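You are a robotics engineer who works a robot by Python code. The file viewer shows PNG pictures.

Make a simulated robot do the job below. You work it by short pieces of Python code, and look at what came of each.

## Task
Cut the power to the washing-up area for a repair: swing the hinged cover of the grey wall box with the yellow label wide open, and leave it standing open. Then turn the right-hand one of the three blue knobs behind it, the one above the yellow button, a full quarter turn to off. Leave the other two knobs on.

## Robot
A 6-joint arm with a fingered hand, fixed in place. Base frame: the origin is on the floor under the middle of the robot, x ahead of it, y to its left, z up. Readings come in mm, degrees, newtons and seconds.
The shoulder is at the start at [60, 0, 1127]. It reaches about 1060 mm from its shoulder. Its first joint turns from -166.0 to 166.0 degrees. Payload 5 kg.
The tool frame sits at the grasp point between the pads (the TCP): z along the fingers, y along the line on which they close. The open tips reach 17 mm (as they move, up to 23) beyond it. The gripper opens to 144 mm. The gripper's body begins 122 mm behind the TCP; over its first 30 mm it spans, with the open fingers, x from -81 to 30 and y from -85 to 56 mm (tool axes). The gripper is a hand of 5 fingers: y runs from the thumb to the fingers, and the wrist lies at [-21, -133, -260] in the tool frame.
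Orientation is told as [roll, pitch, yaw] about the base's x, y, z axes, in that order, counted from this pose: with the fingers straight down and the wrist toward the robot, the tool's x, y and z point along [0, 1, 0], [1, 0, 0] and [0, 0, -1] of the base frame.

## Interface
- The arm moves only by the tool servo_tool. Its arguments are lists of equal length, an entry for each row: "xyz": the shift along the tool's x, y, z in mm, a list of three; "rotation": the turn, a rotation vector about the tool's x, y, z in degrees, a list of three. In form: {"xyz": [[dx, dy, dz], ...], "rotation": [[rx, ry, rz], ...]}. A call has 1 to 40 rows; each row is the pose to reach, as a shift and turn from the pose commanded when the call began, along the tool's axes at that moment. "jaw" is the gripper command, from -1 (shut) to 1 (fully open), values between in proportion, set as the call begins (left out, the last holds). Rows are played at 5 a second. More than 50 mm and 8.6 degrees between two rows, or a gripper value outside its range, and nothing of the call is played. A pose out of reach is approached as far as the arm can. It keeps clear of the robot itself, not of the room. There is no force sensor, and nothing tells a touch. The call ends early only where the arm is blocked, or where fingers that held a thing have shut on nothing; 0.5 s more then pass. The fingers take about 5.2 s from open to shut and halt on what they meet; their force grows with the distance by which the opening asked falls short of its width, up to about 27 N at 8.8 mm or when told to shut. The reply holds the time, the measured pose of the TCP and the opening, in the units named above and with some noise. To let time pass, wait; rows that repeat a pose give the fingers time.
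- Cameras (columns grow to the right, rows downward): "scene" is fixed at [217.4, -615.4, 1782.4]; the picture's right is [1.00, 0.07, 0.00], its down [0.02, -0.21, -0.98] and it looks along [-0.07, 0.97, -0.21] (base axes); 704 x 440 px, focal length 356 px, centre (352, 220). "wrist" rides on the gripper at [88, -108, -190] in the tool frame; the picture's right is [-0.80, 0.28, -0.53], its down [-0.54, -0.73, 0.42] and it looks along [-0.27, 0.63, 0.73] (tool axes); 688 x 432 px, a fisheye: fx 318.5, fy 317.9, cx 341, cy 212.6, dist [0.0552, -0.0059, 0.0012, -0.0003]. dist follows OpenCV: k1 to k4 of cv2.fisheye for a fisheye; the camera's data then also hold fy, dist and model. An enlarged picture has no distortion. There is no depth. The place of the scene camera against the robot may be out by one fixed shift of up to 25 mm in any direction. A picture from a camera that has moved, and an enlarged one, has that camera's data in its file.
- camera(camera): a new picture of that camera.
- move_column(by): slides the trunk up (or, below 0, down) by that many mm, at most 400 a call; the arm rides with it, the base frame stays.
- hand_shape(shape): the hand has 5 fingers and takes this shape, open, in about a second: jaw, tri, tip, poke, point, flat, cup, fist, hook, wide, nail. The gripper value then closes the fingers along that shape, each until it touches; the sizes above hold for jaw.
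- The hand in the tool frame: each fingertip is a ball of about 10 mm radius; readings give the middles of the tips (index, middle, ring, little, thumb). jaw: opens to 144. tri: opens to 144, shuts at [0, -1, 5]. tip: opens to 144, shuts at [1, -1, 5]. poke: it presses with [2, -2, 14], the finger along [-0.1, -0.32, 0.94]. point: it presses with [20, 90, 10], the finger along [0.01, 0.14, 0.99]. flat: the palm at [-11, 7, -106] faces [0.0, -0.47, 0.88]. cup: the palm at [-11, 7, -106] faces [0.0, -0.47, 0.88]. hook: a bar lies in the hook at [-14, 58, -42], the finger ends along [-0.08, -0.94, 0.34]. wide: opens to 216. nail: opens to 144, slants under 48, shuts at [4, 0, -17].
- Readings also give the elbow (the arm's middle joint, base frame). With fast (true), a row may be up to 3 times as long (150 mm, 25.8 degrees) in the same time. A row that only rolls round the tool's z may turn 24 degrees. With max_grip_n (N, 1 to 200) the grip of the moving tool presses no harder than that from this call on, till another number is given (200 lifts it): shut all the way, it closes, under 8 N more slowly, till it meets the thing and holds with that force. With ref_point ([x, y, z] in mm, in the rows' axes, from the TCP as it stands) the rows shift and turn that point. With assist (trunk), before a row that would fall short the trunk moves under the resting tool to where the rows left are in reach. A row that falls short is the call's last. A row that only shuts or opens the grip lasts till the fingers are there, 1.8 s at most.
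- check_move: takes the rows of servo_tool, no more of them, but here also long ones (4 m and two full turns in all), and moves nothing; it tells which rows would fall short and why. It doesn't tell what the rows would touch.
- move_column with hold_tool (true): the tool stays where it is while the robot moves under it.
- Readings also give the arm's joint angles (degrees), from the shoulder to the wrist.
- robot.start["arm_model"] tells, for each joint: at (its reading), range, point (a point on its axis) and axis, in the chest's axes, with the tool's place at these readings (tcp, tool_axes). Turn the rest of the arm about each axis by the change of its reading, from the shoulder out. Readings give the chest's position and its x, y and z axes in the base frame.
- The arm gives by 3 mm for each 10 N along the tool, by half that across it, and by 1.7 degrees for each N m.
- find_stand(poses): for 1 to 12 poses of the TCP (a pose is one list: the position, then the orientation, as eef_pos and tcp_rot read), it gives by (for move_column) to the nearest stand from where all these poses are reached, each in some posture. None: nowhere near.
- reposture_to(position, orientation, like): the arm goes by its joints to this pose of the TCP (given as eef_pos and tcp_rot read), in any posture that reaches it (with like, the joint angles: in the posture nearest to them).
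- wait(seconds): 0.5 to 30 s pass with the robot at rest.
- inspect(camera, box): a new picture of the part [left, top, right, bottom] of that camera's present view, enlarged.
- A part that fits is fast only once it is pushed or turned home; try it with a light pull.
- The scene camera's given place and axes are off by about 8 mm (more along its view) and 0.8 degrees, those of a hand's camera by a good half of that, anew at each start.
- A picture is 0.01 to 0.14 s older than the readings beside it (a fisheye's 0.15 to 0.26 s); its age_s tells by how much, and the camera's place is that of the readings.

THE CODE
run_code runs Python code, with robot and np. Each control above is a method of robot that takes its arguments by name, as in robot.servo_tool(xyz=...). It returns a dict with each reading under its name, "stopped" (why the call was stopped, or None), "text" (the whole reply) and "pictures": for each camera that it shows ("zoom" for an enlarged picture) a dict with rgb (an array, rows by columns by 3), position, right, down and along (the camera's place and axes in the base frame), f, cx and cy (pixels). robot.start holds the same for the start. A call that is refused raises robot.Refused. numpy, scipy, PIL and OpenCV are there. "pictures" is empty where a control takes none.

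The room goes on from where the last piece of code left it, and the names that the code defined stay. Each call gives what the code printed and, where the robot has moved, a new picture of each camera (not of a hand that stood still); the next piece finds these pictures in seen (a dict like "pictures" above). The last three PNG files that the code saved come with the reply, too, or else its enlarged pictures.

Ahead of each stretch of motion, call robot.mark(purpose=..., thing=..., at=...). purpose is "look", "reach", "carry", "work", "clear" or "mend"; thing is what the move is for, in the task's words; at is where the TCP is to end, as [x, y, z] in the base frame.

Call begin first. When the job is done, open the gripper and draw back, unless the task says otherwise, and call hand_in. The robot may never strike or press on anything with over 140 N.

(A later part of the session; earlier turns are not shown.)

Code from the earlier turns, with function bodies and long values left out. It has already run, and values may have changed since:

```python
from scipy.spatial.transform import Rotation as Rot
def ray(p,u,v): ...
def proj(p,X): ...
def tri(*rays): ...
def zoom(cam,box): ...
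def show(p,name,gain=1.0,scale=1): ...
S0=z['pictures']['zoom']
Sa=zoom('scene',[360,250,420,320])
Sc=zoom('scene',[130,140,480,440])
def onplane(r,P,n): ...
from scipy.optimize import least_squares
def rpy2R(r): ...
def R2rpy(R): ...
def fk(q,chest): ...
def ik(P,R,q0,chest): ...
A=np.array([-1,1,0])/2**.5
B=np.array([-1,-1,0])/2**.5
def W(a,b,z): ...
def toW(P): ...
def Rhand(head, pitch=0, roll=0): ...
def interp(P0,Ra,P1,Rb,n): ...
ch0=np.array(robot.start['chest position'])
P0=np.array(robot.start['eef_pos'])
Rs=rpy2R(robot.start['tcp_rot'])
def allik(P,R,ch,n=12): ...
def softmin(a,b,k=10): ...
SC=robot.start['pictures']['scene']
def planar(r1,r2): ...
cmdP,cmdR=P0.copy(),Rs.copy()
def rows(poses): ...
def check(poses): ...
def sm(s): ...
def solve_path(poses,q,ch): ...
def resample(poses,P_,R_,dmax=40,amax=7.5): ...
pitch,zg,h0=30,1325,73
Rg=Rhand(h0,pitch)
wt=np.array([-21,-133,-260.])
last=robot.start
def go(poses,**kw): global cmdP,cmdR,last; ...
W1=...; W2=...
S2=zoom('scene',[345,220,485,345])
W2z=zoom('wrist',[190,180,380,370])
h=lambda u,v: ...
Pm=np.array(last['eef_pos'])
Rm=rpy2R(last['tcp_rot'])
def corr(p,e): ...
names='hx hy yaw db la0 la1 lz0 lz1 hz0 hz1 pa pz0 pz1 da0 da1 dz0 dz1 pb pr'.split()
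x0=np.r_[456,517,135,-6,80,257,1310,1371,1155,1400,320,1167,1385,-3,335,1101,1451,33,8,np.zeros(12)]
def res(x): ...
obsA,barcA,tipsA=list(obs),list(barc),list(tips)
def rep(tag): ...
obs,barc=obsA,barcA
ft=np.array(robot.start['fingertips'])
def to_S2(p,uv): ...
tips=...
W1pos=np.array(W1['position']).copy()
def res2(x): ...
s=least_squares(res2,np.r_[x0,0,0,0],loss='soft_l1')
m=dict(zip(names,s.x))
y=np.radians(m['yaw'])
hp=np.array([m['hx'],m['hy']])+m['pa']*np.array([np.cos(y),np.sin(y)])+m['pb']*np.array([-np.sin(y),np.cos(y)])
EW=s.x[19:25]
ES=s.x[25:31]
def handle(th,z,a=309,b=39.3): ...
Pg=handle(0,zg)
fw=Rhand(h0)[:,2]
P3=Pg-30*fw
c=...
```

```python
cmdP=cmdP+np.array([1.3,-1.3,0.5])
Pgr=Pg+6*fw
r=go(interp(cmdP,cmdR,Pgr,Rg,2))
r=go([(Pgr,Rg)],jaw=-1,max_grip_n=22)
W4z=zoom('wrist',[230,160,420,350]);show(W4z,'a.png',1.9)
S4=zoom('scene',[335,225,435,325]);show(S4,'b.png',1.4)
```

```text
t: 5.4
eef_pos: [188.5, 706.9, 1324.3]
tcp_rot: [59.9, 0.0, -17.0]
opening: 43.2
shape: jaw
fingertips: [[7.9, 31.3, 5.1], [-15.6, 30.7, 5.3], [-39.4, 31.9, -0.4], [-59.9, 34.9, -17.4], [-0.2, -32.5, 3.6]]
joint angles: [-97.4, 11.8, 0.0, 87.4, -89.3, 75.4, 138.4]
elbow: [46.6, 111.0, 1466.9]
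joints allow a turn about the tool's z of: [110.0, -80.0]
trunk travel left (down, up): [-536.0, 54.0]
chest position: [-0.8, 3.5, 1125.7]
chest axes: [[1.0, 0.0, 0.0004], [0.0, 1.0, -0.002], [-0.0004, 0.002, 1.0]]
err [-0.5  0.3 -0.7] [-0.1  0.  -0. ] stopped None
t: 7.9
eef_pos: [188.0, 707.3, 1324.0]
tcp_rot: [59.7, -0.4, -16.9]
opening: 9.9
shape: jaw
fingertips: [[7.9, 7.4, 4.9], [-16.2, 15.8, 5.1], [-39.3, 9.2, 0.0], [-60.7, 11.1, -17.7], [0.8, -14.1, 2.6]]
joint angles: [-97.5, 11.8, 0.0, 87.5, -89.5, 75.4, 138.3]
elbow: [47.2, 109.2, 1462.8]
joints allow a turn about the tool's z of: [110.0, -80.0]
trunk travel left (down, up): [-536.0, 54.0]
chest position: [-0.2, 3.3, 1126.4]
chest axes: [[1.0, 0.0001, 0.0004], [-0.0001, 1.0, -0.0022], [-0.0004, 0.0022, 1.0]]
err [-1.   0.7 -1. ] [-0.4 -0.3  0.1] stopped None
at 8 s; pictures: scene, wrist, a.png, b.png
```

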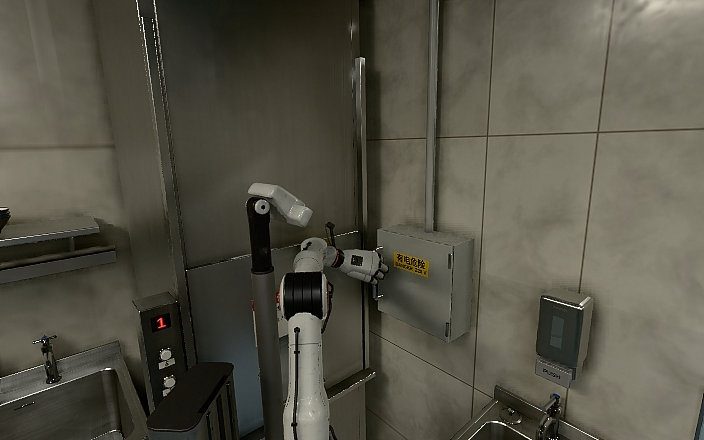

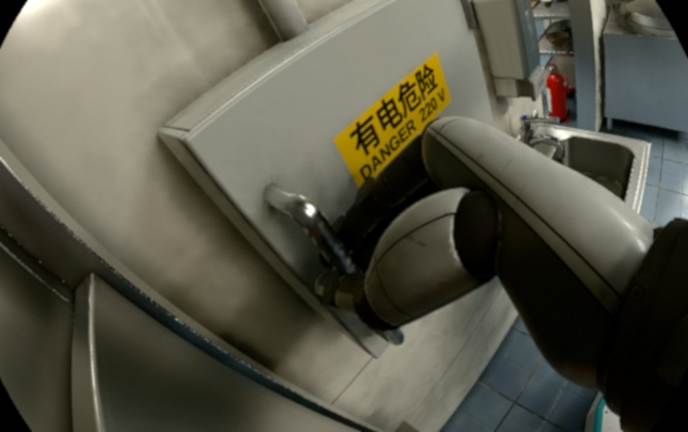

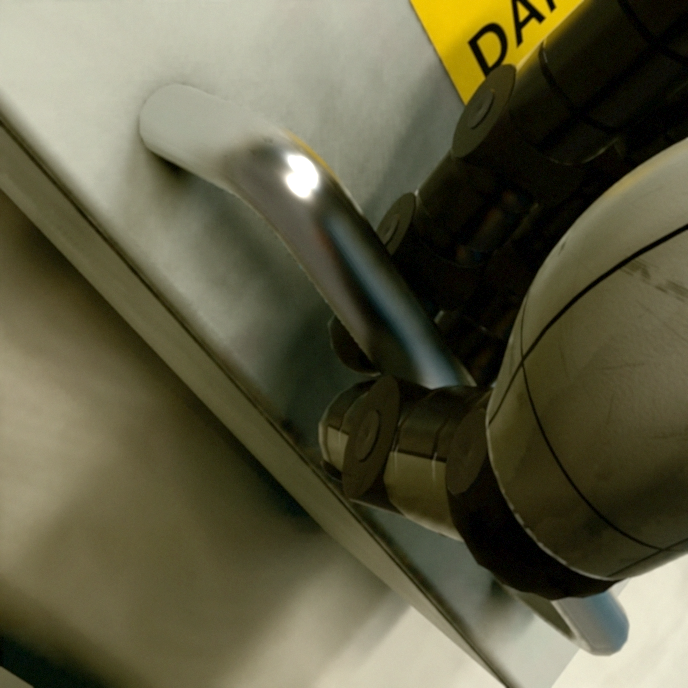

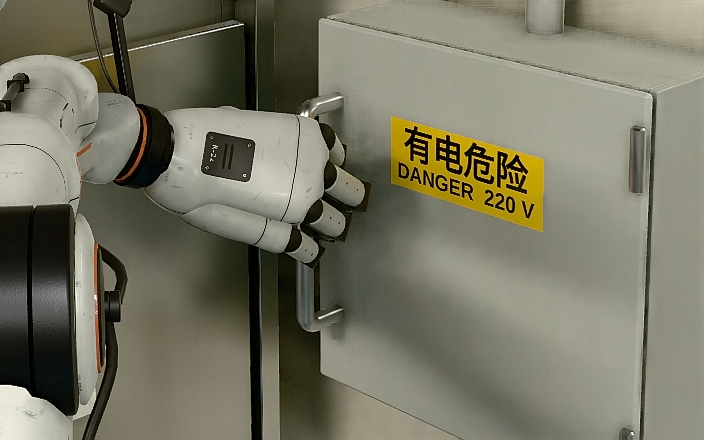

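```python
def swing(th):
    hd=softmin(h0+th,150,5)
    return handle(th,zg)+6*Rhand(hd)[:,2],Rhand(hd,pitch)
def ok(r,tol=5): return (not r['stopped']) and np.linalg.norm(np.array(r['eef_pos'])-cmdP)<tol
robot.mark(purpose='work',thing='hinged cover of the grey wall box',at=swing(105)[0].tolist())
r=go([swing(t) for t in (0.7,2,4,7,10,13,16,19,22)])
W5=robot.camera(camera='wrist')['pictures']['wrist'];show(W5,'a.png',1.4)
if ok(r) and r['opening']>6:
    r=go([swing(t) for t in (25,28,30.5,33,35,37,39,41,43,45,47,49.5,52,55,58,61,64,67,70,73,76,79,82)])
```

```text
t: 10.2
eef_pos: [131.3, 600.3, 1324.0]
tcp_rot: [59.6, -0.3, 4.7]
opening: 7.3
shape: jaw
fingertips: [[9.1, 8.0, 5.6], [-14.9, 14.6, 5.5], [-39.3, 9.2, 0.0], [-60.7, 11.1, -17.7], [0.8, -14.1, 2.6]]
joint angles: [-96.6, -15.1, 0.0, 116.4, -80.4, 49.6, 138.3]
elbow: [66.3, -52.4, 1478.3]
joints allow a turn about the tool's z of: [180.0, -40.0]
trunk travel left (down, up): [-536.0, 54.0]
chest position: [-0.8, 2.1, 1125.9]
chest axes: [[1.0, 0.0, 0.0003], [0.0, 1.0, -0.0013], [-0.0003, 0.0013, 1.0]]
err [-1.9 -0.4 -1. ] [-0.4 -0.3 -0.3] stopped None
t: 15.2
eef_pos: [202.8, 293.6, 1324.1]
tcp_rot: [59.5, -0.5, 58.4]
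opening: 7.6
shape: jaw
fingertips: [[8.9, 7.1, 4.4], [-15.9, 14.5, 4.7], [-38.9, 9.1, -0.8], [-60.7, 11.1, -17.7], [0.2, -12.1, 2.7]]
joint angles: [-11.3, -28.3, 0.0, 126.5, 29.3, 112.3, -66.5]
elbow: [-70.1, -26.0, 1455.4]
joints allow a turn about the tool's z of: [110.0, -60.0]
trunk travel left (down, up): [-536.0, 54.0]
chest position: [0.7, 0.5, 1126.9]
chest axes: [[1.0, 0.0, 0.0003], [0.0, 1.0, -0.0006], [-0.0003, 0.0006, 1.0]]
err [-2.5 -2.4 -0.9] [ 0.2 -0.7 -0. ] stopped None
at 15 s; pictures: scene, wrist, a.png
```

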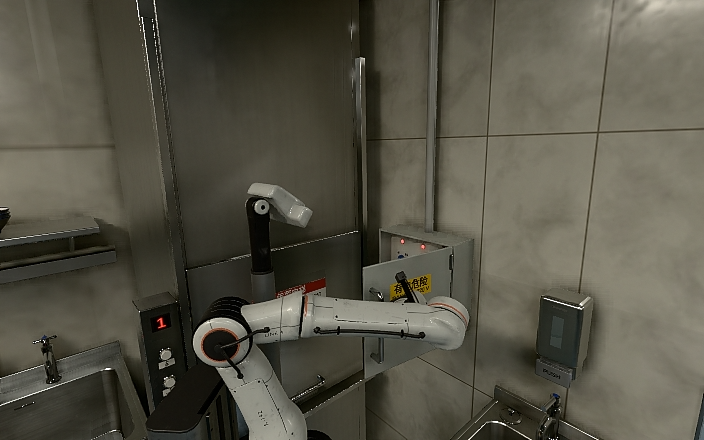

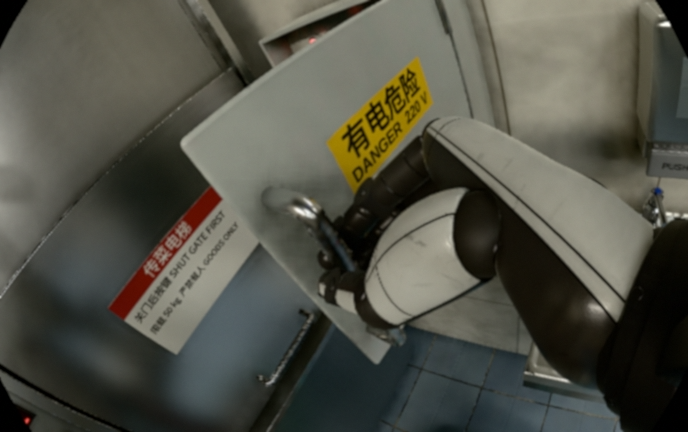

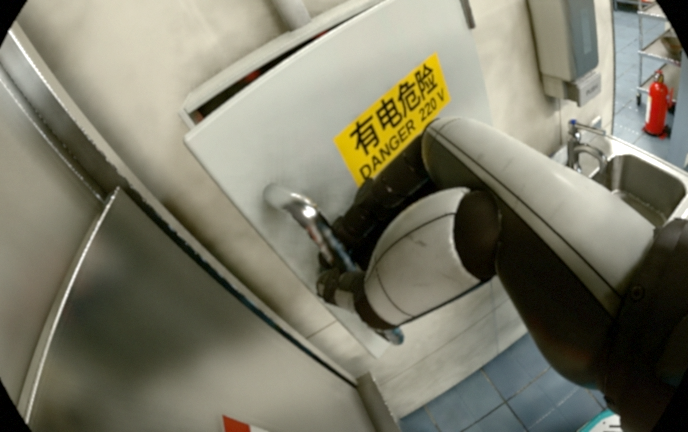

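```python
def tang_err(r,th):
    t=handle(th+.5,zg)-handle(th-.5,zg);t/=np.linalg.norm(t)
    return (np.array(r['eef_pos'])-cmdP)@t
print(tang_err(last,82))
robot.mark(purpose='work',thing='hinged cover of the grey wall box',at=swing(106.5)[0].tolist())
for seg in [(85,88,90,92),(94.5,97),(99.5,101.5),(104,106.5)]:
    r=go([swing(t) for t in seg]);TH=seg[-1];te=tang_err(r,TH);print('>>',TH,te)
    if not ok(r,6) or te<-3.2 or not 5<r['opening']<11: break
```

```text
-0.0023736354588634154
t: 16.4
eef_pos: [244.4, 257.0, 1325.8]
tcp_rot: [59.6, -0.4, 59.6]
opening: 6.6
shape: jaw
fingertips: [[8.5, 5.5, 3.7], [-15.5, 13.6, 5.3], [-38.9, 9.1, -0.8], [-60.7, 11.1, -17.7], [-1.6, -12.5, 3.0]]
joint angles: [-4.1, -21.0, 0.0, 121.1, 21.7, 122.4, -77.2]
elbow: [-30.6, -5.2, 1474.3]
joints allow a turn about the tool's z of: [100.0, -50.0]
trunk travel left (down, up): [-536.0, 54.0]
chest position: [0.7, 0.0, 1126.9]
chest axes: [[1.0, 0.0, 0.0003], [0.0, 1.0, -0.0001], [-0.0003, 0.0001, 1.0]]
err [-1.9 -3.4  0.8] [ 0.1 -0.5 -0.2] stopped None
>> 92 0.4454900503814792
t: 17.3
eef_pos: [268.6, 243.2, 1325.4]
tcp_rot: [59.7, -0.7, 60.1]
opening: 6.7
shape: jaw
fingertips: [[7.5, 5.4, 3.6], [-14.4, 13.5, 3.8], [-38.9, 9.1, -0.8], [-60.7, 11.1, -17.7], [0.6, -13.1, 3.0]]
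joint angles: [-1.4, -16.8, 0.0, 117.9, 18.7, 126.2, -81.8]
elbow: [-3.1, -4.9, 1477.4]
joints allow a turn about the tool's z of: [100.0, -40.0]
trunk travel left (down, up): [-536.0, 54.0]
chest position: [0.9, 0.0, 1126.9]
chest axes: [[1.0, 0.0, 0.0001], [0.0, 1.0, -0.0001], [-0.0001, 0.0001, 1.0]]
err [-0.4 -2.3  0.4] [ 0.5 -0.6  0.2] stopped None
>> 97 0.8084954014563525
t: 18.1
eef_pos: [290.0, 230.8, 1325.0]
tcp_rot: [59.7, -0.8, 60.0]
opening: 6.7
shape: jaw
fingertips: [[7.5, 5.4, 3.6], [-14.4, 13.5, 3.8], [-38.9, 9.1, -0.8], [-60.7, 11.1, -17.7], [0.6, -13.1, 3.0]]
joint angles: [0.5, -13.5, 0.0, 115.0, 16.6, 128.6, -84.7]
elbow: [15.6, -0.4, 1478.4]
joints allow a turn about the tool's z of: [100.0, -40.0]
trunk travel left (down, up): [-536.0, 54.0]
chest position: [1.0, 0.0, 1126.9]
chest axes: [[1.0, 0.0, 0.0], [0.0, 1.0, -0.0001], [0.0, 0.0001, 1.0]]
err [-0.5 -3.   0. ] [ 0.5 -0.7  0. ] stopped None
>> 101.5 0.8708989075635413
t: 19.0
eef_pos: [316.3, 219.1, 1325.2]
tcp_rot: [59.7, -0.8, 60.0]
opening: 6.0
shape: jaw
fingertips: [[7.5, 5.4, 3.6], [-14.6, 12.7, 5.2], [-38.7, 9.5, -1.1], [-60.7, 11.1, -17.7], [0.0, -12.6, 4.0]]
joint angles: [2.3, -9.0, 0.0, 110.8, 14.5, 130.9, -87.4]
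elbow: [44.4, 0.3, 1480.8]
joints allow a turn about the tool's z of: [100.0, -40.0]
trunk travel left (down, up): [-536.0, 54.0]
chest position: [1.1, -0.3, 1126.2]
chest axes: [[1.0, 0.0, -0.0003], [0.0, 1.0, -0.0001], [0.0003, 0.0001, 1.0]]
err [ 0.9 -3.8  0.2] [ 0.5 -0.7  0. ] stopped None
>> 106.5 2.2141284293649863
at 19 s; pictures: scene, wrist
```

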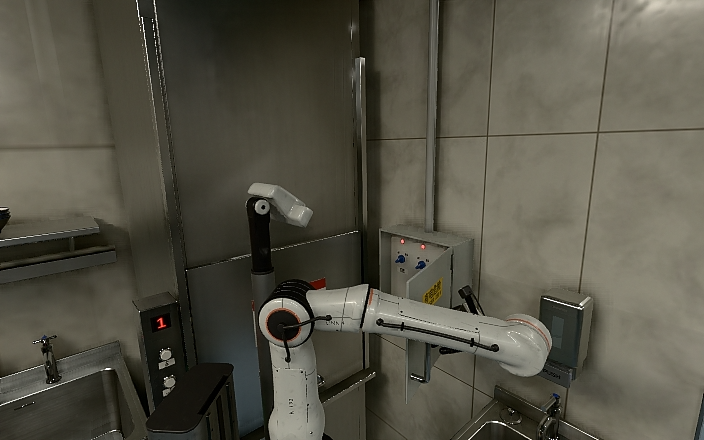

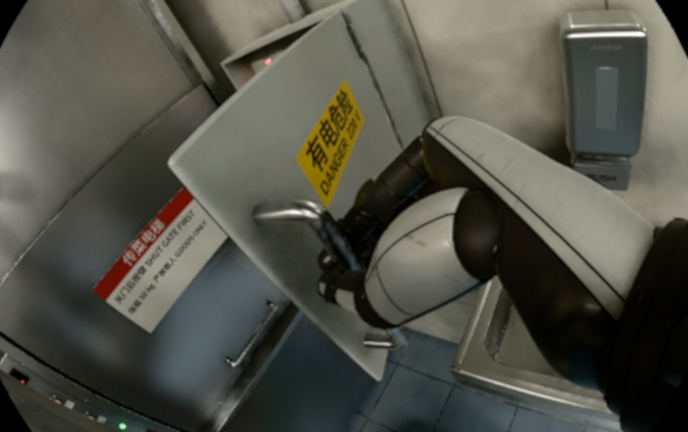

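```python
S6=zoom('scene',[375,222,455,295]);show(S6,'a.png',1.5,2)
W6z=zoom('wrist',[230,160,420,350]);show(W6z,'b.png',1.9)
for th in (106.5,115,120,125): print(th,proj(corr(SC,ES),handle(th,1460,332,-6)))
```

```text
106.5 [405.  280.2]
115 [424.6 283.7]
120 [437.  285.3]
125 [449.9 286.5]
at 19 s; pictures: a.png, b.png
```

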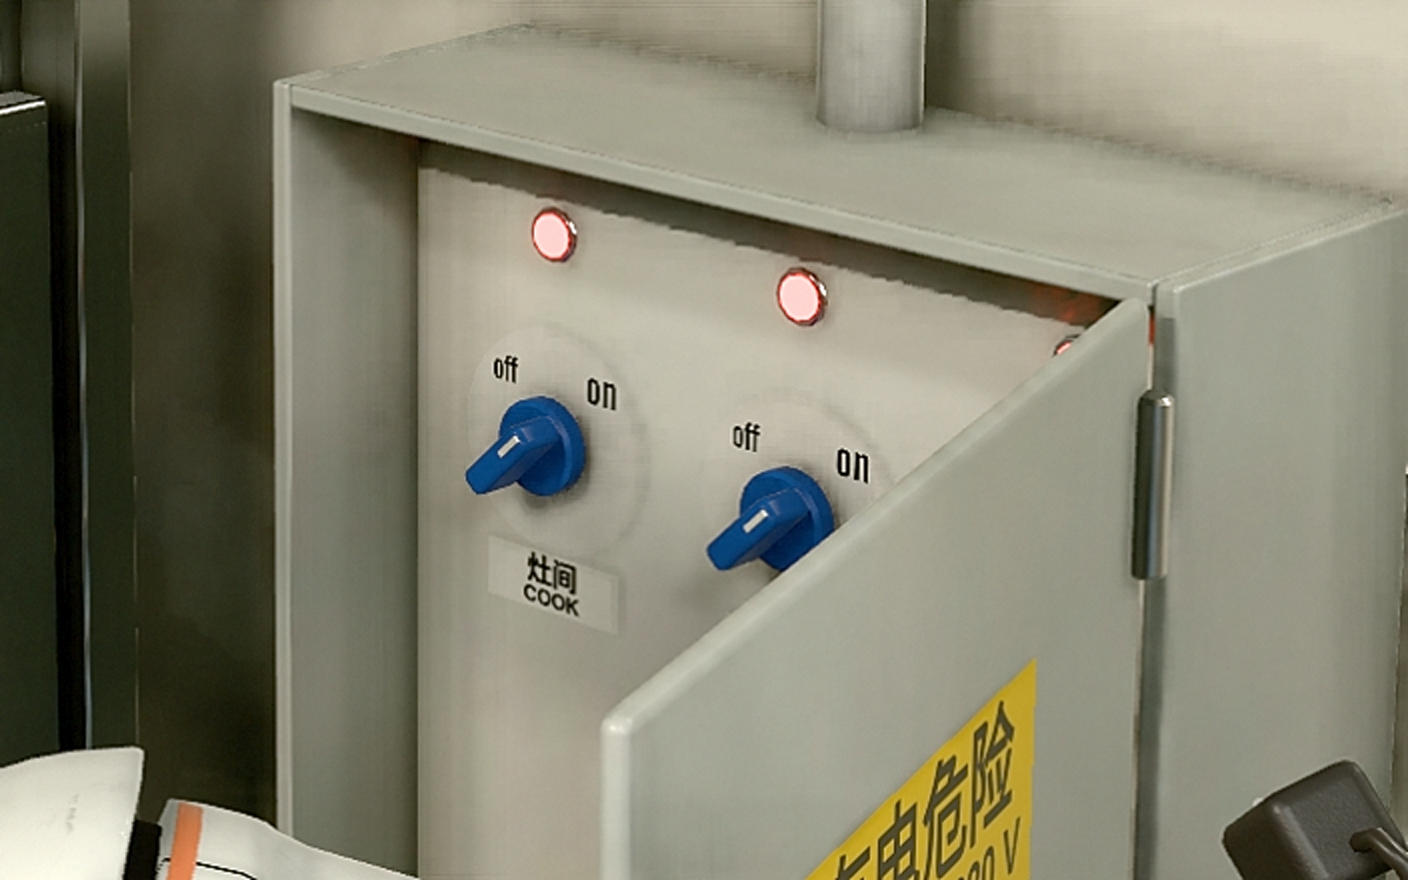

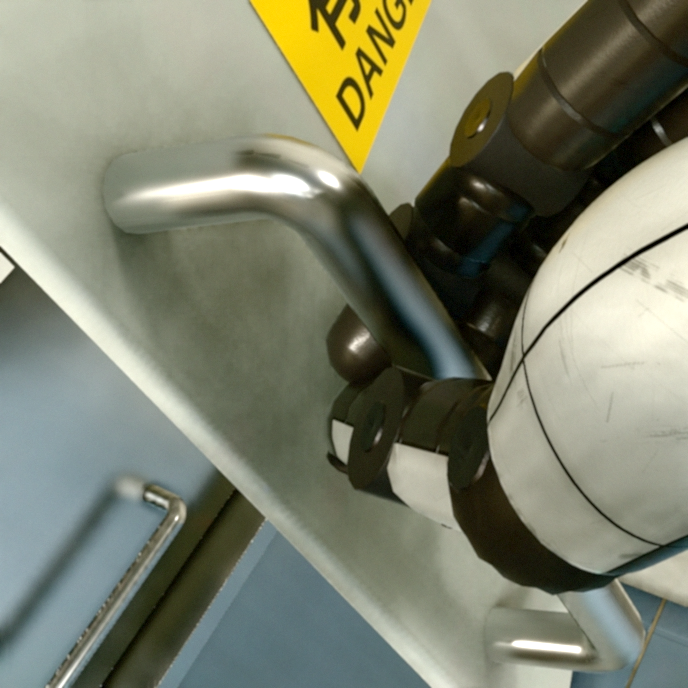

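```python
S6c=corr(S6,ES)
for n,uv in [('left wall outer front',(275,400)),('left wall inner front',(291,400)),('right wall inner',(1157,295)),('right wall outer',(1177,300)),('top lower',(700,208))]:
    print(n,toW(onplane(ray(S6c,*h(*uv)),W(0,-10,0),B)))
al=toW(onplane(ray(S6c,*h(291,400)),W(0,-10,0),B))[0]
pb=toW(onplane(ray(S6c,*h(418,400)),W(al,0,0),A));print('panel',pb)
for n,uv,db in [('lamp1',(551,234),4),('lamp2',(799,296),4),('lamp3',(1072,364),4),('plate1',(558,440),2),('k1',(538,447),10),('k2',(782,519),10)]:
    print(n,toW(onplane(ray(S6c,*h(*uv)),W(0,pb[1]+db,0),B)))
for db in (25,30,35,40):
    print(db,[toW(onplane(ray(S6c,*h(*uv)),W(0,pb[1]+db,0),B)) for uv in [(712,560),(768,508),(740,534)]])
print('door corner',toW(tri(ray(S6c,*h(628,724)),ray(corr(seen['wrist'],EW),169,163))[0]))
```

```text
left wall outer front [ 333.   -10.  1353.8]
left wall inner front [ 325.5  -10.  1355.5]
right wall inner [   0.5  -10.  1458.6]
right wall outer [  -5.7  -10.  1458.5]
top lower [ 155.9  -10.  1452.8]
panel [ 325.5  -70.2 1342. ]
lamp1 [ 263.3  -66.2 1412.9]
lamp2 [ 163.3  -66.2 1412.9]
lamp3 [  64.9  -66.2 1413. ]
plate1 [ 261.4  -68.2 1343.5]
k1 [ 262.9  -60.2 1342.6]
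k2 [ 163.4  -60.2 1343. ]
25 [array([ 178.1,  -45.2, 1329.7]), array([ 156.9,  -45.2, 1351.8]), array([ 167.4,  -45.2, 1340.8])]
30 [array([ 174. ,  -40.2, 1332. ]), array([ 152.9,  -40.2, 1354. ]), array([ 163.4,  -40.2, 1343.1])]
35 [array([ 170. ,  -35.2, 1334.3]), array([ 148.9,  -35.2, 1356.2]), array([ 159.3,  -35.2, 1345.3])]
40 [array([ 165.9,  -30.2, 1336.6]), array([ 144.9,  -30.2, 1358.4]), array([ 155.3,  -30.2, 1347.6])]
door corner [-104.   324.6 1460.8]
at 19 s; pictures: none, as the robot has not moved
```

```python
def tool_pt(p,uv,x,P=Pm,R=Rm,e=None):
    X=onplane(ray(corr(p,EW if e is None else e),*uv),P+R[:,0]*x,R[:,0]);return R.T@(X-P)
print('index DIP',tool_pt(W2z,(564,90),19),'PIP',tool_pt(W2,h(742,345),21),'MCP',tool_pt(W2,h(875,310),25),'knuckle top',tool_pt(W2,h(865,243),18))
for n,uv,x in [('LMCP',(1028,293),-70),('LPIP',(1054,339),-70),('LDIP',(1066,385),-70),('Rpip',(1082,350),-45),('palm edge',(1000,300),-75),('back',(1040,270),-16),('back2',(985,228),-16)]:
    print(n,tool_pt(Sc,h(*uv),x,P0,Rs,ES))
show(S0['rgb'][0:240,160:420],'a.png',1.6,4)
def Rknob(roll,ly=0,lx=0):
    # lean of the hand's body toward the thumb side (ly) and toward the index side (lx)
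    return Rhand(45,0,roll)@Rot.from_rotvec([-ly,-lx,0],degrees=True).as_matrix()
K=W(64,-43,1343)
for ly,lx in [(8,0),(10,10),(12,20)]:
    print(ly,lx)
    for roll in (45,0,-45,-60):
        R=Rknob(roll,ly,lx)
        print(roll,toW(K+R@wt),ik(K,R,[-78,15,0,95,-100,75,170],ch0)[0],ik(K,R,[-78,15,0,95,110,-75,50],ch0)[0])
```

```text
index DIP [ 19.   45.1 -13. ] PIP [ 21.   59.3 -45.4] MCP [  25.     8.5 -122.9] knuckle top [  18.    67.1 -106.4]
LMCP [ -70.    36.8 -122. ]
LPIP [-70.   59.9 -80.4]
LDIP [-70.   71.2 -38.1]
Rpip [-45.   88.  -62.1]
palm edge [ -75.    12.5 -117.1]
back [ -16.    52.6 -128.9]
back2 [ -16.     2.5 -168.4]
8 0
45 [ 197.6  196.  1446.9] [-79.5  11.5   0.   86.7 -84.   81.  189.1] [-79.5  11.5   0.   86.7 142.2 -81.   55.3]
0 [ 231.9  196.  1322. ] [ -82.5   18.4    0.    95.3 -123.8  100.   173. ] [ -82.5   18.4    0.    95.3  117.7 -100.    54.6]
-45 [ 167.9  196.  1209.4] [ -76.6   21.2    0.   108.8 -165.   114.5  151.9] [ -76.6   21.2    0.   108.8   90.8 -114.5   47.7]
-60 [ 129.8  196.  1187.1] [ -72.8   20.9    0.   113.2 -179.2  117.4  143.9] [ -72.8   20.9    0.   113.2   79.6 -117.3   42.7]
10 10
45 [ 172.9  189.8 1483.3] [-76.8  10.1   0.   83.4 -73.4  80.  173.9] [-76.8  10.    0.   83.4 152.1 -80.   39.5]
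0 [ 240.2  189.8 1365.2] [ -82.8   18.2    0.    89.4 -115.2  100.2  159.2] [ -82.8   18.2    0.    89.4  126.5 -100.2   41. ]
-45 [ 204.3  189.8 1234.1] [ -79.7   22.5    0.   102.9 -156.5  116.   139.9] [ -79.6   22.5    0.   102.8  100.7 -115.9   37.2]
-60 [ 171.4  189.8 1201.5] [ -76.6   22.9    0.   107.7 -171.2  120.   132.1] [ -76.6   22.9    0.   107.7   90.7 -120.    33.9]
12 20
45 [ 148.9  175.8 1518.1] [-73.7  10.5   0.   77.9 -63.9  82.7 157.2] [-73.7  10.5   0.   78.  163.6 -82.7  24.7]
0 [ 247.8  175.8 1406.7] [ -82.5   19.7    0.    81.4 -108.5  103.6  144. ] [ -82.5   19.7    0.    81.5  136.3 -103.6   28.8]
-45 [ 239.1  175.8 1258.1] [ -81.8   25.3    0.    95.  -150.8  119.8  126.5] [ -81.8   25.3    0.    95.   110.7 -119.7   28. ]
-60 [ 211.1  175.8 1215.7] [ -79.4   26.2    0.   100.4 -165.8  124.6  119.2] [ -79.4   26.1    0.   100.3  101.5 -124.6   26.5]
at 19 s; pictures: a.png
```

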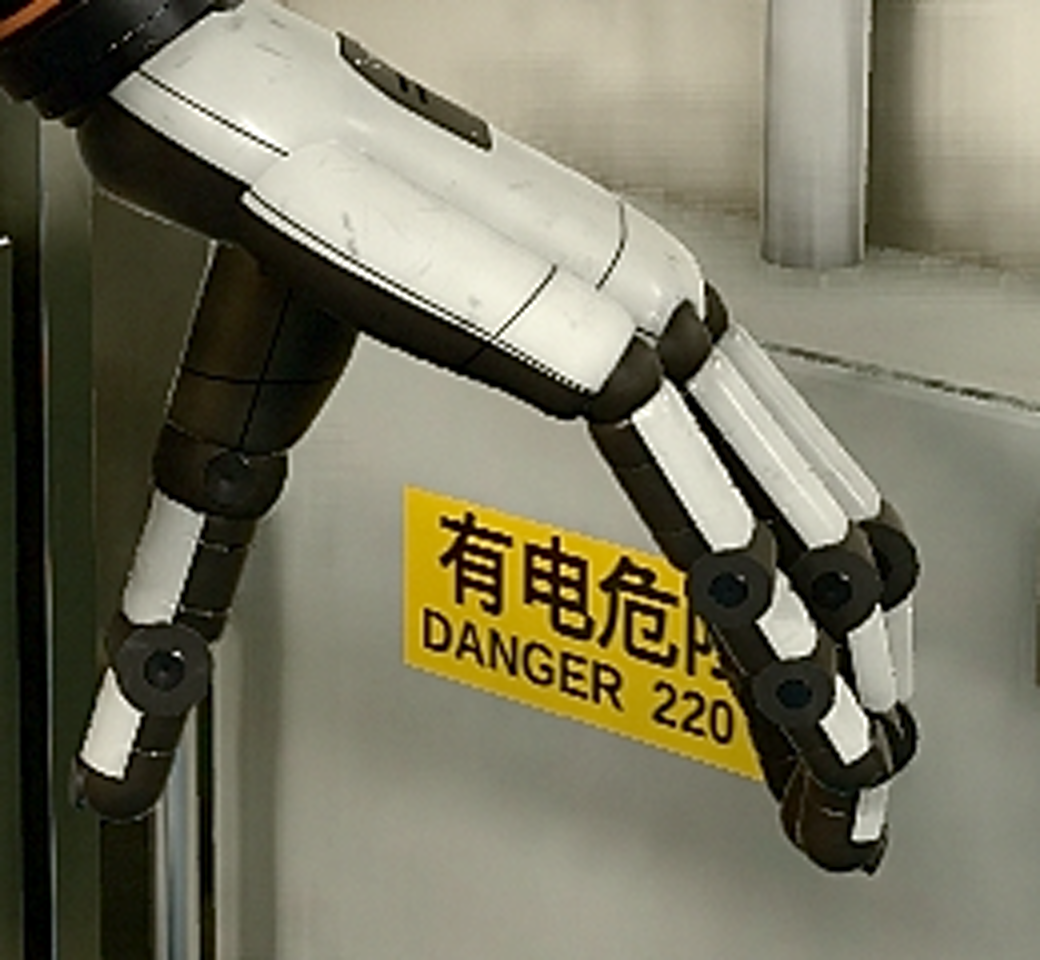

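```python
P4=np.array([188.0,707.3,1324.0]);R4=rpy2R([59.7,-0.4,-16.9])
X,e=tri(ray(corr(W2,EW),*h(742,345)),ray(corr(S2,ES),*h(497,308)));print('PIP disc open43',Rm.T@(X-Pm),e)
X,e=tri(ray(corr(W4z,EW),483,110),ray(corr(S4,ES),335,143));print('PIP disc closed',R4.T@(X-P4),e)
for x in (18,20,22,24): print(x,tool_pt(W4z,(483,110),x,P4,R4),tool_pt(W4z,(393,228),x,P4,R4),tool_pt(W2,h(742,345),x),tool_pt(W2z,(564,90),x))
for n,uv in [('index',(514,322)),('mid',(537,390)),('ring',(512,442)),('little',(475,488))]:
    print(n,[Rm.T@(onplane(ray(corr(S2,ES),*h(*uv)),Pm+Rm[:,2]*z_,Rm[:,2])-Pm) for z_ in (-35,-50)])
for n,uv in [('index',(347,153)),('mid',(370,197)),('ring',(349,229)),('little',(322,257))]:
    print(n,[R4.T@(onplane(ray(corr(S4,ES),*uv),P4+R4[:,2]*z_,R4[:,2])-P4) for z_ in (-35,-50)])
show(S4['rgb'][90:290,240:420],'a.png',1.8,4)
show(S6['rgb'][170:320,210:450],'b.png',1.8,5)
```

```text
PIP disc open43 [ 23.4  54.2 -49.9] [0.46511695577544493, 0.46511695577558304]
PIP disc closed [ 24.8  34.5 -51. ] [0.8317405266579747, 0.8317405266584152]
18 [ 18.   48.4 -37.2] [ 18.   27.1 -10.9] [ 18.   67.4 -38.6] [ 18.   47.5 -10.3]
20 [ 20.   43.7 -41.8] [ 20.   23.  -16.2] [ 20.   62.  -43.2] [ 20.   42.8 -15.7]
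22 [ 22.   38.9 -46.3] [ 22.   18.8 -21.5] [ 22.   56.7 -47.7] [ 22.  38. -21.]
24 [ 24.   34.2 -50.9] [ 24.   14.7 -26.9] [ 24.   51.3 -52.2] [ 24.   33.2 -26.4]
index [array([ 20.4,  60. , -35. ]), array([ 17.7,  64.1, -50. ])]
mid [array([-12.5,  76.4, -35. ]), array([-14.8,  80.3, -50. ])]
ring [array([-39.5,  67.3, -35. ]), array([-41.5,  71.3, -50. ])]
little [array([-64.3,  51.7, -35. ]), array([-66. ,  55.9, -50. ])]
index [array([ 21.1,  41.8, -35. ]), array([ 18.1,  46.1, -50. ])]
mid [array([-14.3,  66.8, -35. ]), array([-16.9,  70.8, -50. ])]
ring [array([-43. ,  52.5, -35. ]), array([-45.2,  56.7, -50. ])]
little [array([-68.7,  32.6, -35. ]), array([-70.7,  37. , -50. ])]
at 19 s; pictures: a.png, b.png
```

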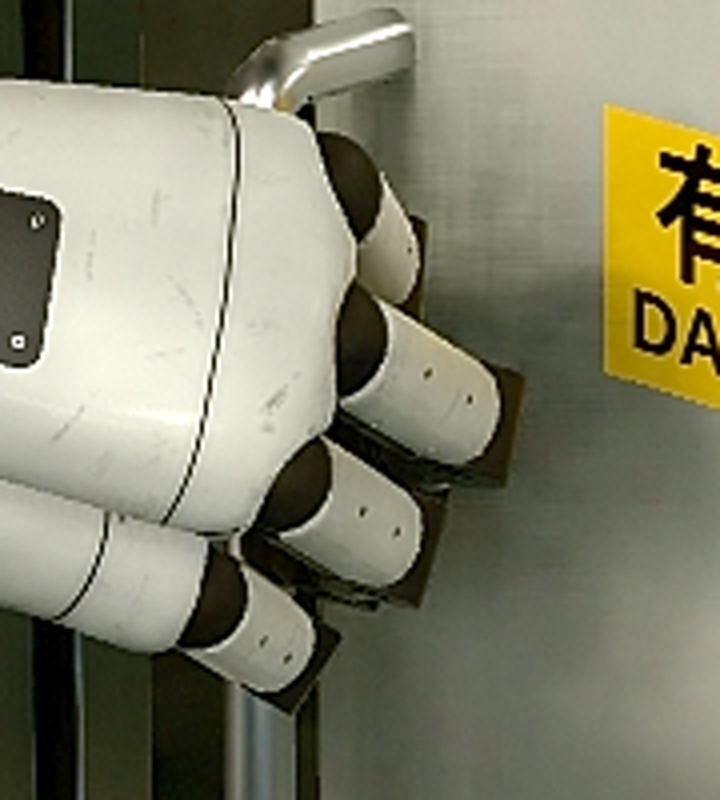

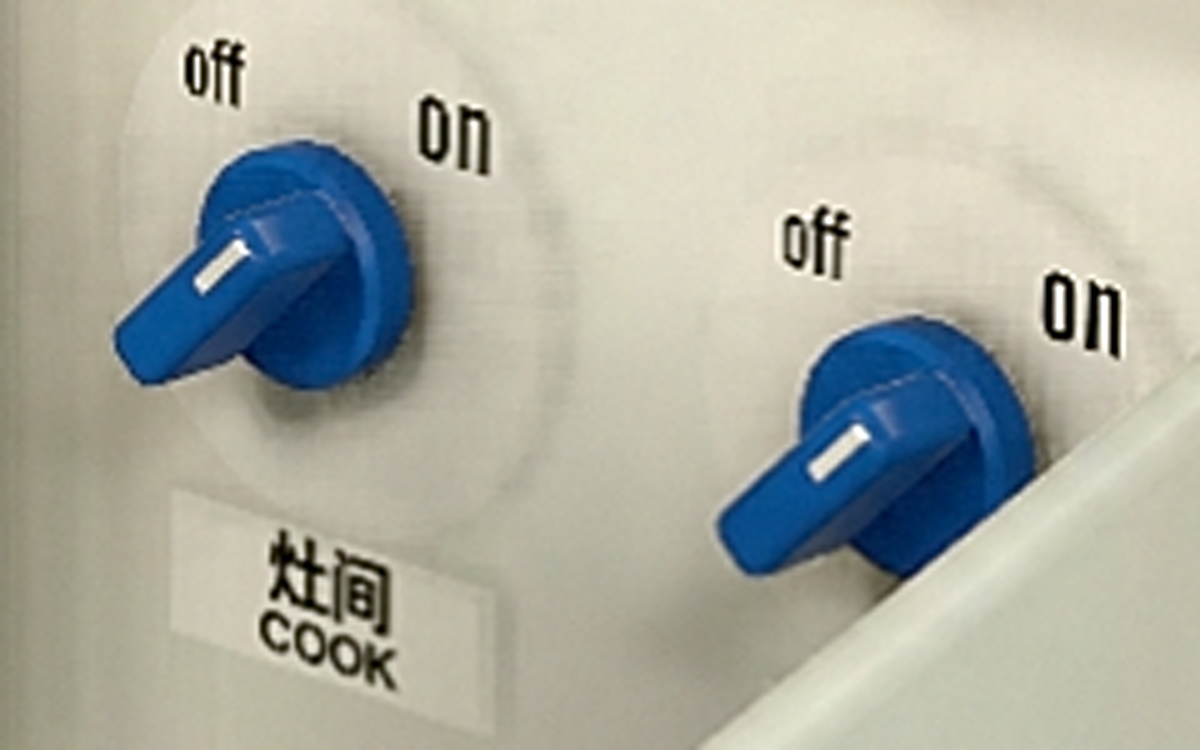

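```python
from scipy.interpolate import CubicSpline,PchipInterpolator
TD=107.8
def chain(pts,rad,n=4):
    out=[]
    for i in range(len(pts)-1):
        for s in np.linspace(0,1,n): out.append(np.r_[np.array(pts[i])*(1-s)+np.array(pts[i+1])*s,rad[i]*(1-s)+rad[i+1]*s])
    return out
body=chain([(10,43,-100),(0,-60,-175)],[15,30])+chain([(-16,45,-98),(-20,-60,-175)],[15,32])+chain([(-66,33,-115),(-45,-55,-170)],[15,30])+chain([(-21,-80,-190),(-21,-133,-260)],[42,55])+chain([(88,-108,-190),(10,-95,-205)],[25,10])
def hand_jaw(yt):
    d=(yt-14)*.65
    return np.array(body+chain([(8,yt,5),(11,yt+9,-20),(13,40+d,-50),(10,43,-100)],[10,11,12,14])+chain([(-16,yt,5),(-16,yt+21,-15),(-16,57+d,-42),(-16,45,-98)],[10,11,12,14])+chain([(-39,yt,0),(-41,yt+16,-20),(-44,48+d,-48),(-42,43,-100)],[10,11,12,14])+chain([(-60,yt,-18),(-66,yt+8,-40),(-70,32+d,-66),(-66,33,-115)],[10,11,12,14])+chain([(0,-yt,4),(3,-yt-14,-22),(8,-42-d*.6,-55),(15,-35,-125)],[10,12,16,24]))
def boxd(p,lo,hi):
    d=np.maximum(np.array(lo)-p,p-np.array(hi));return np.linalg.norm(np.maximum(d,0),axis=1)+np.minimum(d.max(1),0)
def clear(P,R,hand,q=None):
    X=P+hand[:,:3]@R.T;rad=hand[:,3]
    if q is not None:
        j=fk(q,ch0)[2];c=np.array(chain([j[1],j[3],j[4],j[5]],[60,60,48,48],8));X=np.r_[X,c[:,:3]];rad=np.r_[rad,c[:,3]]
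    w=toW(X);c,s_=np.cos(np.radians(TD)),np.sin(np.radians(TD))
    d=np.c_[w[:,0]*c+w[:,1]*s_,-w[:,0]*s_+w[:,1]*c,w[:,2]]
    o=dict(door=boxd(d,[-4,-11,1122],[338,-1,1461]),handle=np.minimum(boxd(d,[304,32,1183],[320,47,1398]),boxd(d,[304,0,1383],[320,47,1398])),
      box=np.minimum.reduce([boxd(w,[-6,-135,1122],[2,-9,1461]),boxd(w,[-6,-135,1452],[333,-9,1461]),boxd(w,[325,-135,1122],[333,-9,1461]),boxd(w,[-6,-135,1122],[333,-68,1461])]),side=boxd(w,[415,-200,0],[900,1000,3000]),k2=boxd(w,[145,-70,1325],[182,-40,1361]))
    return {k:(int(round((v-rad).min())),int(np.argmin(v-rad))) for k,v in o.items()}
qn=np.array(last['joint angles'])
hd=softmin(h0+106.5,150,5);f2=Rhand(hd)[:,2]
p1=cmdP-38*f2
wp=np.array([[*cmdP,hd,30],[*p1,hd,30],[338,160,1326,153,30],[270,135,1330,162,30],[195,175,1335,164,29],[150,270,1340,148,26],[150,380,1345,127,21],[165,440,1348,115,18]])
t=np.r_[0,np.cumsum(np.linalg.norm(np.diff(wp[:,:3],axis=0),axis=1))]
cs=PchipInterpolator(t,wp)
dense=[(v[:3],Rhand(v[3],v[4])) for v in cs(np.linspace(0,t[-1],120)[1:])]
around=[(cmdP-12*f2,cmdR),(cmdP-30*f2,cmdR)]+resample([d for d,tt in zip(dense,np.linspace(0,t[-1],120)[1:]) if tt>36],cmdP-30*f2,cmdR,30,7)
Q=solve_path(around,qn,ch0)
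for (P,R),q in zip(around,Q): print(P,q,clear(P,R,hand_jaw(30),q))
check(around);
```

```text
ik err 4.3726850107813116
ik err 2.373849190917223
[ 325.8  216.9 1325. ] [  2.3  -7.2   0.  109.   13.9 131.2 -86.9] {'door': (22, 20), 'handle': (10, 68), 'box': (251, 39), 'side': (448, 87), 'k2': (378, 39)}
[ 341.4  207.9 1325. ] [  3.5  -4.6   0.  106.4  12.4 132.9 -88.6] {'door': (40, 20), 'handle': (11, 68), 'box': (258, 39), 'side': (451, 80), 'k2': (389, 38)}
[ 345.4  182.7 1325.3] [  6.5  -3.    0.  104.8   6.6 139.2 -94.8] {'door': (55, 20), 'handle': (7, 20), 'box': (282, 39), 'side': (451, 80), 'k2': (413, 39)}
[ 334.6  156.2 1326.3] [   9.    -2.6    0.   104.2   -3.   148.9 -105.1] {'door': (56, 20), 'handle': (11, 20), 'box': (306, 39), 'side': (451, 80), 'k2': (434, 39)}
[ 309.1  142.7 1327.8] [   9.4   -4.1    0.   105.5  -14.3  159.6 -117. ] {'door': (40, 20), 'handle': (18, 34), 'box': (319, 39), 'side': (451, 80), 'k2': (441, 39)}
[ 281.   135.8 1329.3] [   9.4   -6.8    0.   108.   -29.   173.4 -132.1] {'door': (33, 20), 'handle': (11, 38), 'box': (330, 39), 'side': (449, 87), 'k2': (444, 39)}
[ 252.3  138.  1331.1] [   8.6  -10.9    0.   111.9  -35.9  180.  -138.9] {'door': (20, 35), 'handle': (8, 39), 'box': (336, 39), 'side': (429, 87), 'k2': (442, 39)}
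[ 226.1  150.2 1332.7] [   6.9  -14.8    0.   115.3  -35.1  180.  -137.6] {'door': (-1, 38), 'handle': (12, 41), 'box': (335, 39), 'side': (410, 87), 'k2': (433, 39)}
[ 202.8  167.5 1334.4] [   4.5  -18.5    0.   118.4  -44.   190.6 -145.8] {'door': (-11, 41), 'handle': (12, 54), 'box': (331, 39), 'side': (394, 87), 'k2': (420, 39)}
[ 183.3  188.9 1336. ] [   1.5  -22.3    0.   121.5  -51.8  201.6 -152.6] {'door': (-15, 42), 'handle': (7, 55), 'box': (325, 39), 'side': (380, 87), 'k2': (405, 39)}
[ 167.5  213.2 1337.3] [  -0.7  -27.2    0.   125.3  -58.4  213.  -157.5] {'door': (-14, 4), 'handle': (4, 8), 'box': (317, 39), 'side': (363, 87), 'k2': (389, 39)}
[ 155.6  239.6 1338.6] [  -3.1  -32.6    0.   129.2  -64.   224.6 -160.5] {'door': (-18, 66), 'handle': (12, 8), 'box': (307, 39), 'side': (346, 87), 'k2': (373, 39)}
[ 150.   268.  1339.9] [  -6.8  -37.3    0.   132.3  -69.3  237.2 -162.7] {'door': (-19, 8), 'handle': (13, 5), 'box': (293, 39), 'side': (338, 87), 'k2': (353, 39)}
[ 150.   297.  1341.3] [ -11.9  -40.8    0.   134.7  -74.5  250.4 -164.4] {'door': (-18, 9), 'handle': (16, 5), 'box': (275, 39), 'side': (341, 87), 'k2': (332, 39)}
[ 150.   326.1 1342.6] [ -18.5  -44.4    0.   137.   -79.9  265.1 -165.3] {'door': (-5, 9), 'handle': (24, 6), 'box': (260, 39), 'side': (326, 20), 'k2': (311, 39)}
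[ 150.   355.1 1343.8] [ -27.2  -47.5    0.   139.1  -86.5  281.8 -165.5] {'door': (7, 10), 'handle': (33, 6), 'box': (245, 39), 'side': (308, 20), 'k2': (291, 39)}
[ 150.1  384.1 1345.2] [ -38.2  -49.7    0.   140.7  -94.8  300.7 -164.3] {'door': (27, 10), 'handle': (47, 10), 'box': (233, 39), 'side': (286, 68), 'k2': (272, 39)}
[ 155.7  412.5 1346.6] [ -49.4  -49.5    0.   141.3 -104.4  319.5 -161.7] {'door': (44, 11), 'handle': (63, 10), 'box': (218, 39), 'side': (266, 68), 'k2': (251, 39)}
[ 165.  440. 1348.] [ -59.1  -47.2    0.   141.  -116.8  336.6 -155.2] {'door': (58, 8), 'handle': (74, 12), 'box': (201, 39), 'side': (251, 68), 'k2': (230, 38)}
would fall short: row 6, 7, 8, 9, 14, 15, 16, 17, 18, 19 (row 6: joint 5 at its end (1 is at the shoulder); short by 14.0 mm and 2.0 degrees; another posture of the arm reaches the last pose; with assist the robot looks for a place from which the rows are in reach)
fingertips at the last pose, as now bent (base frame): [[165.0, 447.0, 1354.0], [175.0, 445.0, 1332.0], [178.0, 432.0, 1312.0], [187.0, 412.0, 1295.0], [151.0, 437.0, 1347.0]]
at 19 s; pictures: scene, wrist
```

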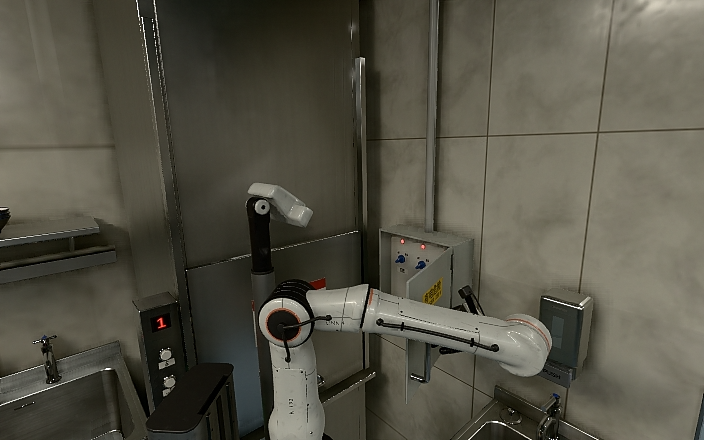

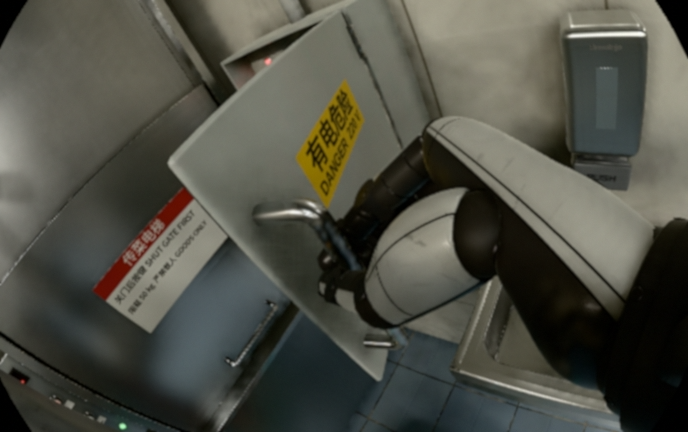

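```python
wp=np.array([[*cmdP,hd,30],[*(cmdP-36*f2+[0,0,6]),hd,30],[360,200,1430,147,22],[345,235,1545,138,10],[295,320,1572,124,5],[255,400,1560,114,3],[250,450,1525,108,3]])
t=np.r_[0,np.cumsum(np.linalg.norm(np.diff(wp[:,:3],axis=0),axis=1))]
cs=PchipInterpolator(t,wp);ts=np.linspace(0,t[-1],150)[1:]
pose=lambda v:(v[:3],Rhand(v[3],v[4]))
over=[pose(cs(12)),pose(cs(32))]+resample([pose(cs(tt)) for tt in ts if tt>34],*pose(cs(32)),36,7)
Q=solve_path(over,qn,ch0)
for (P,R),q in zip(over,Q): print(P,q,fk(q,ch0)[2][5],clear(P,R,hand_jaw(30),q))
check(over);
Rk0=Rknob(45,7,0)
Pv=K-125*Rk0[:,2]+25*A
qv,e=ik(Pv,Rk0,[-85,0,0,100,140,-80,55],ch0);print(toW(Pv),qv)
for s in np.linspace(0,1,11):
    q=Q[-1]+(qv-Q[-1])*s;P,R,_=fk(q,ch0);print(toW(P),clear(P,R,hand_jaw(82),q))
```

```text
[ 328.3  215.3 1325.8] [  2.6  -6.8   0.  108.5  13.6 131.6 -87.1] [ 466.   -18.3 1437.4] {'door': (25, 20), 'handle': (10, 68), 'box': (252, 39), 'side': (449, 87), 'k2': (380, 39)}
[ 344.9  205.7 1329.9] [  3.8  -4.1   0.  105.2  11.8 133.9 -88.7] [ 482.6  -27.9 1441.5] {'door': (45, 20), 'handle': (13, 68), 'box': (260, 39), 'side': (451, 80), 'k2': (391, 38)}
[ 355.3  201.6 1361.6] [  4.7  -2.5   0.  100.4  10.4 138.9 -87.7] [ 493.5  -35.6 1464.5] {'door': (56, 20), 'handle': (18, 68), 'box': (264, 39), 'side': (451, 80), 'k2': (397, 35)}
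[ 358.7  200.4 1395.9] [  5.4  -2.    0.   96.7  10.1 143.5 -85.6] [ 496.8  -41.8 1486.6] {'door': (60, 68), 'handle': (19, 68), 'box': (266, 39), 'side': (451, 80), 'k2': (400, 35)}
[ 360.   200.  1430.3] [  6.2  -1.8   0.   93.6  10.8 147.2 -82.6] [ 496.4  -47.7 1507.9] {'door': (61, 68), 'handle': (33, 68), 'box': (268, 39), 'side': (451, 80), 'k2': (405, 35)}
[ 358.6  203.4 1464.6] [  6.6  -2.3   0.   91.3  13.7 148.4 -77.4] [ 490.9  -50.4 1528. ] {'door': (57, 68), 'handle': (48, 44), 'box': (267, 39), 'side': (451, 80), 'k2': (409, 35)}
[ 355.3  211.5 1498. ] [  6.6  -3.6   0.   90.   19.2 146.5 -69.5] [ 480.8  -49.  1546.7] {'door': (59, 68), 'handle': (68, 44), 'box': (264, 38), 'side': (451, 80), 'k2': (410, 35)}
[ 349.9  224.1 1529.6] [  6.1  -5.9   0.   90.1  26.9 141.3 -59.4] [ 464.4  -43.7 1562.8] {'door': (68, 44), 'handle': (85, 56), 'box': (259, 37), 'side': (451, 80), 'k2': (410, 35)}
[ 339.   246.1 1552.8] [  4.7 -10.8   0.   93.7  36.9 130.8 -47.2] [ 432.7  -31.1 1571.4] {'door': (65, 44), 'handle': (101, 56), 'box': (249, 35), 'side': (430, 87), 'k2': (397, 44)}
[ 322.2  274.  1564.3] [  1.8 -17.2   0.   98.8  45.1 118.7 -36.5] [ 392.9  -10.4 1574.6] {'door': (54, 56), 'handle': (112, 59), 'box': (235, 35), 'side': (403, 87), 'k2': (378, 44)}
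[ 304.7  302.9 1570.7] [ -2.7 -23.4   0.  103.6  51.4 106.  -27. ] [ 352.8   13.7 1575. ] {'door': (44, 56), 'handle': (117, 65), 'box': (220, 47), 'side': (381, 87), 'k2': (357, 44)}
[ 287.6  332.8 1571.6] [ -9.2 -29.1   0.  108.2  56.2  91.9 -18. ] [ 314.2   40.8 1570.9] {'door': (38, 59), 'handle': (108, 9), 'box': (205, 47), 'side': (371, 87), 'k2': (334, 44)}
[ 270.   362.3 1568.2] [-17.7 -34.    0.  112.3  59.6  76.8  -9.5] [ 277.6   69.2 1563.2] {'door': (30, 63), 'handle': (102, 9), 'box': (192, 50), 'side': (376, 87), 'k2': (311, 44)}
[ 256.4  393.3 1561.7] [-28.5 -37.2   0.  115.5  61.   59.6  -0.5] [ 245.   100.4 1554.1] {'door': (24, 65), 'handle': (95, 10), 'box': (178, 51), 'side': (348, 68), 'k2': (287, 44)}
[ 251.7  424.  1547.6] [-39.4 -38.2   0.  118.   60.7  42.7   7.7] [ 221.2  132.5 1539.9] {'door': (12, 8), 'handle': (86, 10), 'box': (159, 39), 'side': (322, 68), 'k2': (257, 44)}
[ 250.  450. 1525.] [-48.1 -38.    0.  121.2  61.4  28.5  13.1] [ 203.9  160.5 1517.3] {'door': (3, 8), 'handle': (75, 11), 'box': (137, 39), 'side': (301, 68), 'k2': (226, 44)}
every row is in reach
fingertips at the last pose, as now bent (base frame): [[252.0, 455.0, 1532.0], [260.0, 457.0, 1509.0], [259.0, 450.0, 1486.0], [264.0, 433.0, 1464.0], [236.0, 449.0, 1525.0]]
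[  99.8   81.1 1353.8] [-92.3  -0.8   0.  100.  146.4 -93.6  67.7]
[  87.2  172.3 1525. ] {'door': (3, 8), 'handle': (75, 11), 'box': (96, 47), 'side': (277, 68), 'k2': (201, 44)}
[  82.5  138.  1550.4] {'door': (6, 8), 'handle': (88, 11), 'box': (74, 47), 'side': (276, 68), 'k2': (196, 56)}
[  75.3  105.8 1564.5] {'door': (5, 63), 'handle': (90, 14), 'box': (55, 47), 'side': (279, 68), 'k2': (186, 56)}
[  67.5   76.8 1566.2] {'door': (0, 63), 'handle': (94, 15), 'box': (34, 47), 'side': (283, 68), 'k2': (174, 56)}
[  61.    52.5 1555.3] {'door': (-7, 51), 'handle': (105, 14), 'box': (9, 47), 'side': (288, 68), 'k2': (156, 56)}
[  57.6   34.7 1533. ] {'door': (-14, 49), 'handle': (121, 14), 'box': (-10, 44), 'side': (291, 68), 'k2': (135, 56)}
[  58.2   25.2 1501.6] {'door': (-15, 41), 'handle': (141, 14), 'box': (-12, 20), 'side': (282, 15), 'k2': (115, 56)}
[  63.2   25.2 1464.4] {'door': (-16, 37), 'handle': (158, 100), 'box': (-4, 20), 'side': (246, 15), 'k2': (105, 56)}
[  72.3   35.1 1425. ] {'door': (-8, 23), 'handle': (172, 2), 'box': (19, 20), 'side': (208, 15), 'k2': (108, 44)}
[  84.7   54.3 1387.1] {'door': (14, 23), 'handle': (180, 1), 'box': (50, 68), 'side': (169, 15), 'k2': (115, 68)}
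[  99.8   81.1 1353.8] {'door': (40, 20), 'handle': (184, 0), 'box': (76, 68), 'side': (130, 15), 'k2': (108, 68)}
at 19 s; pictures: scene, wrist
```

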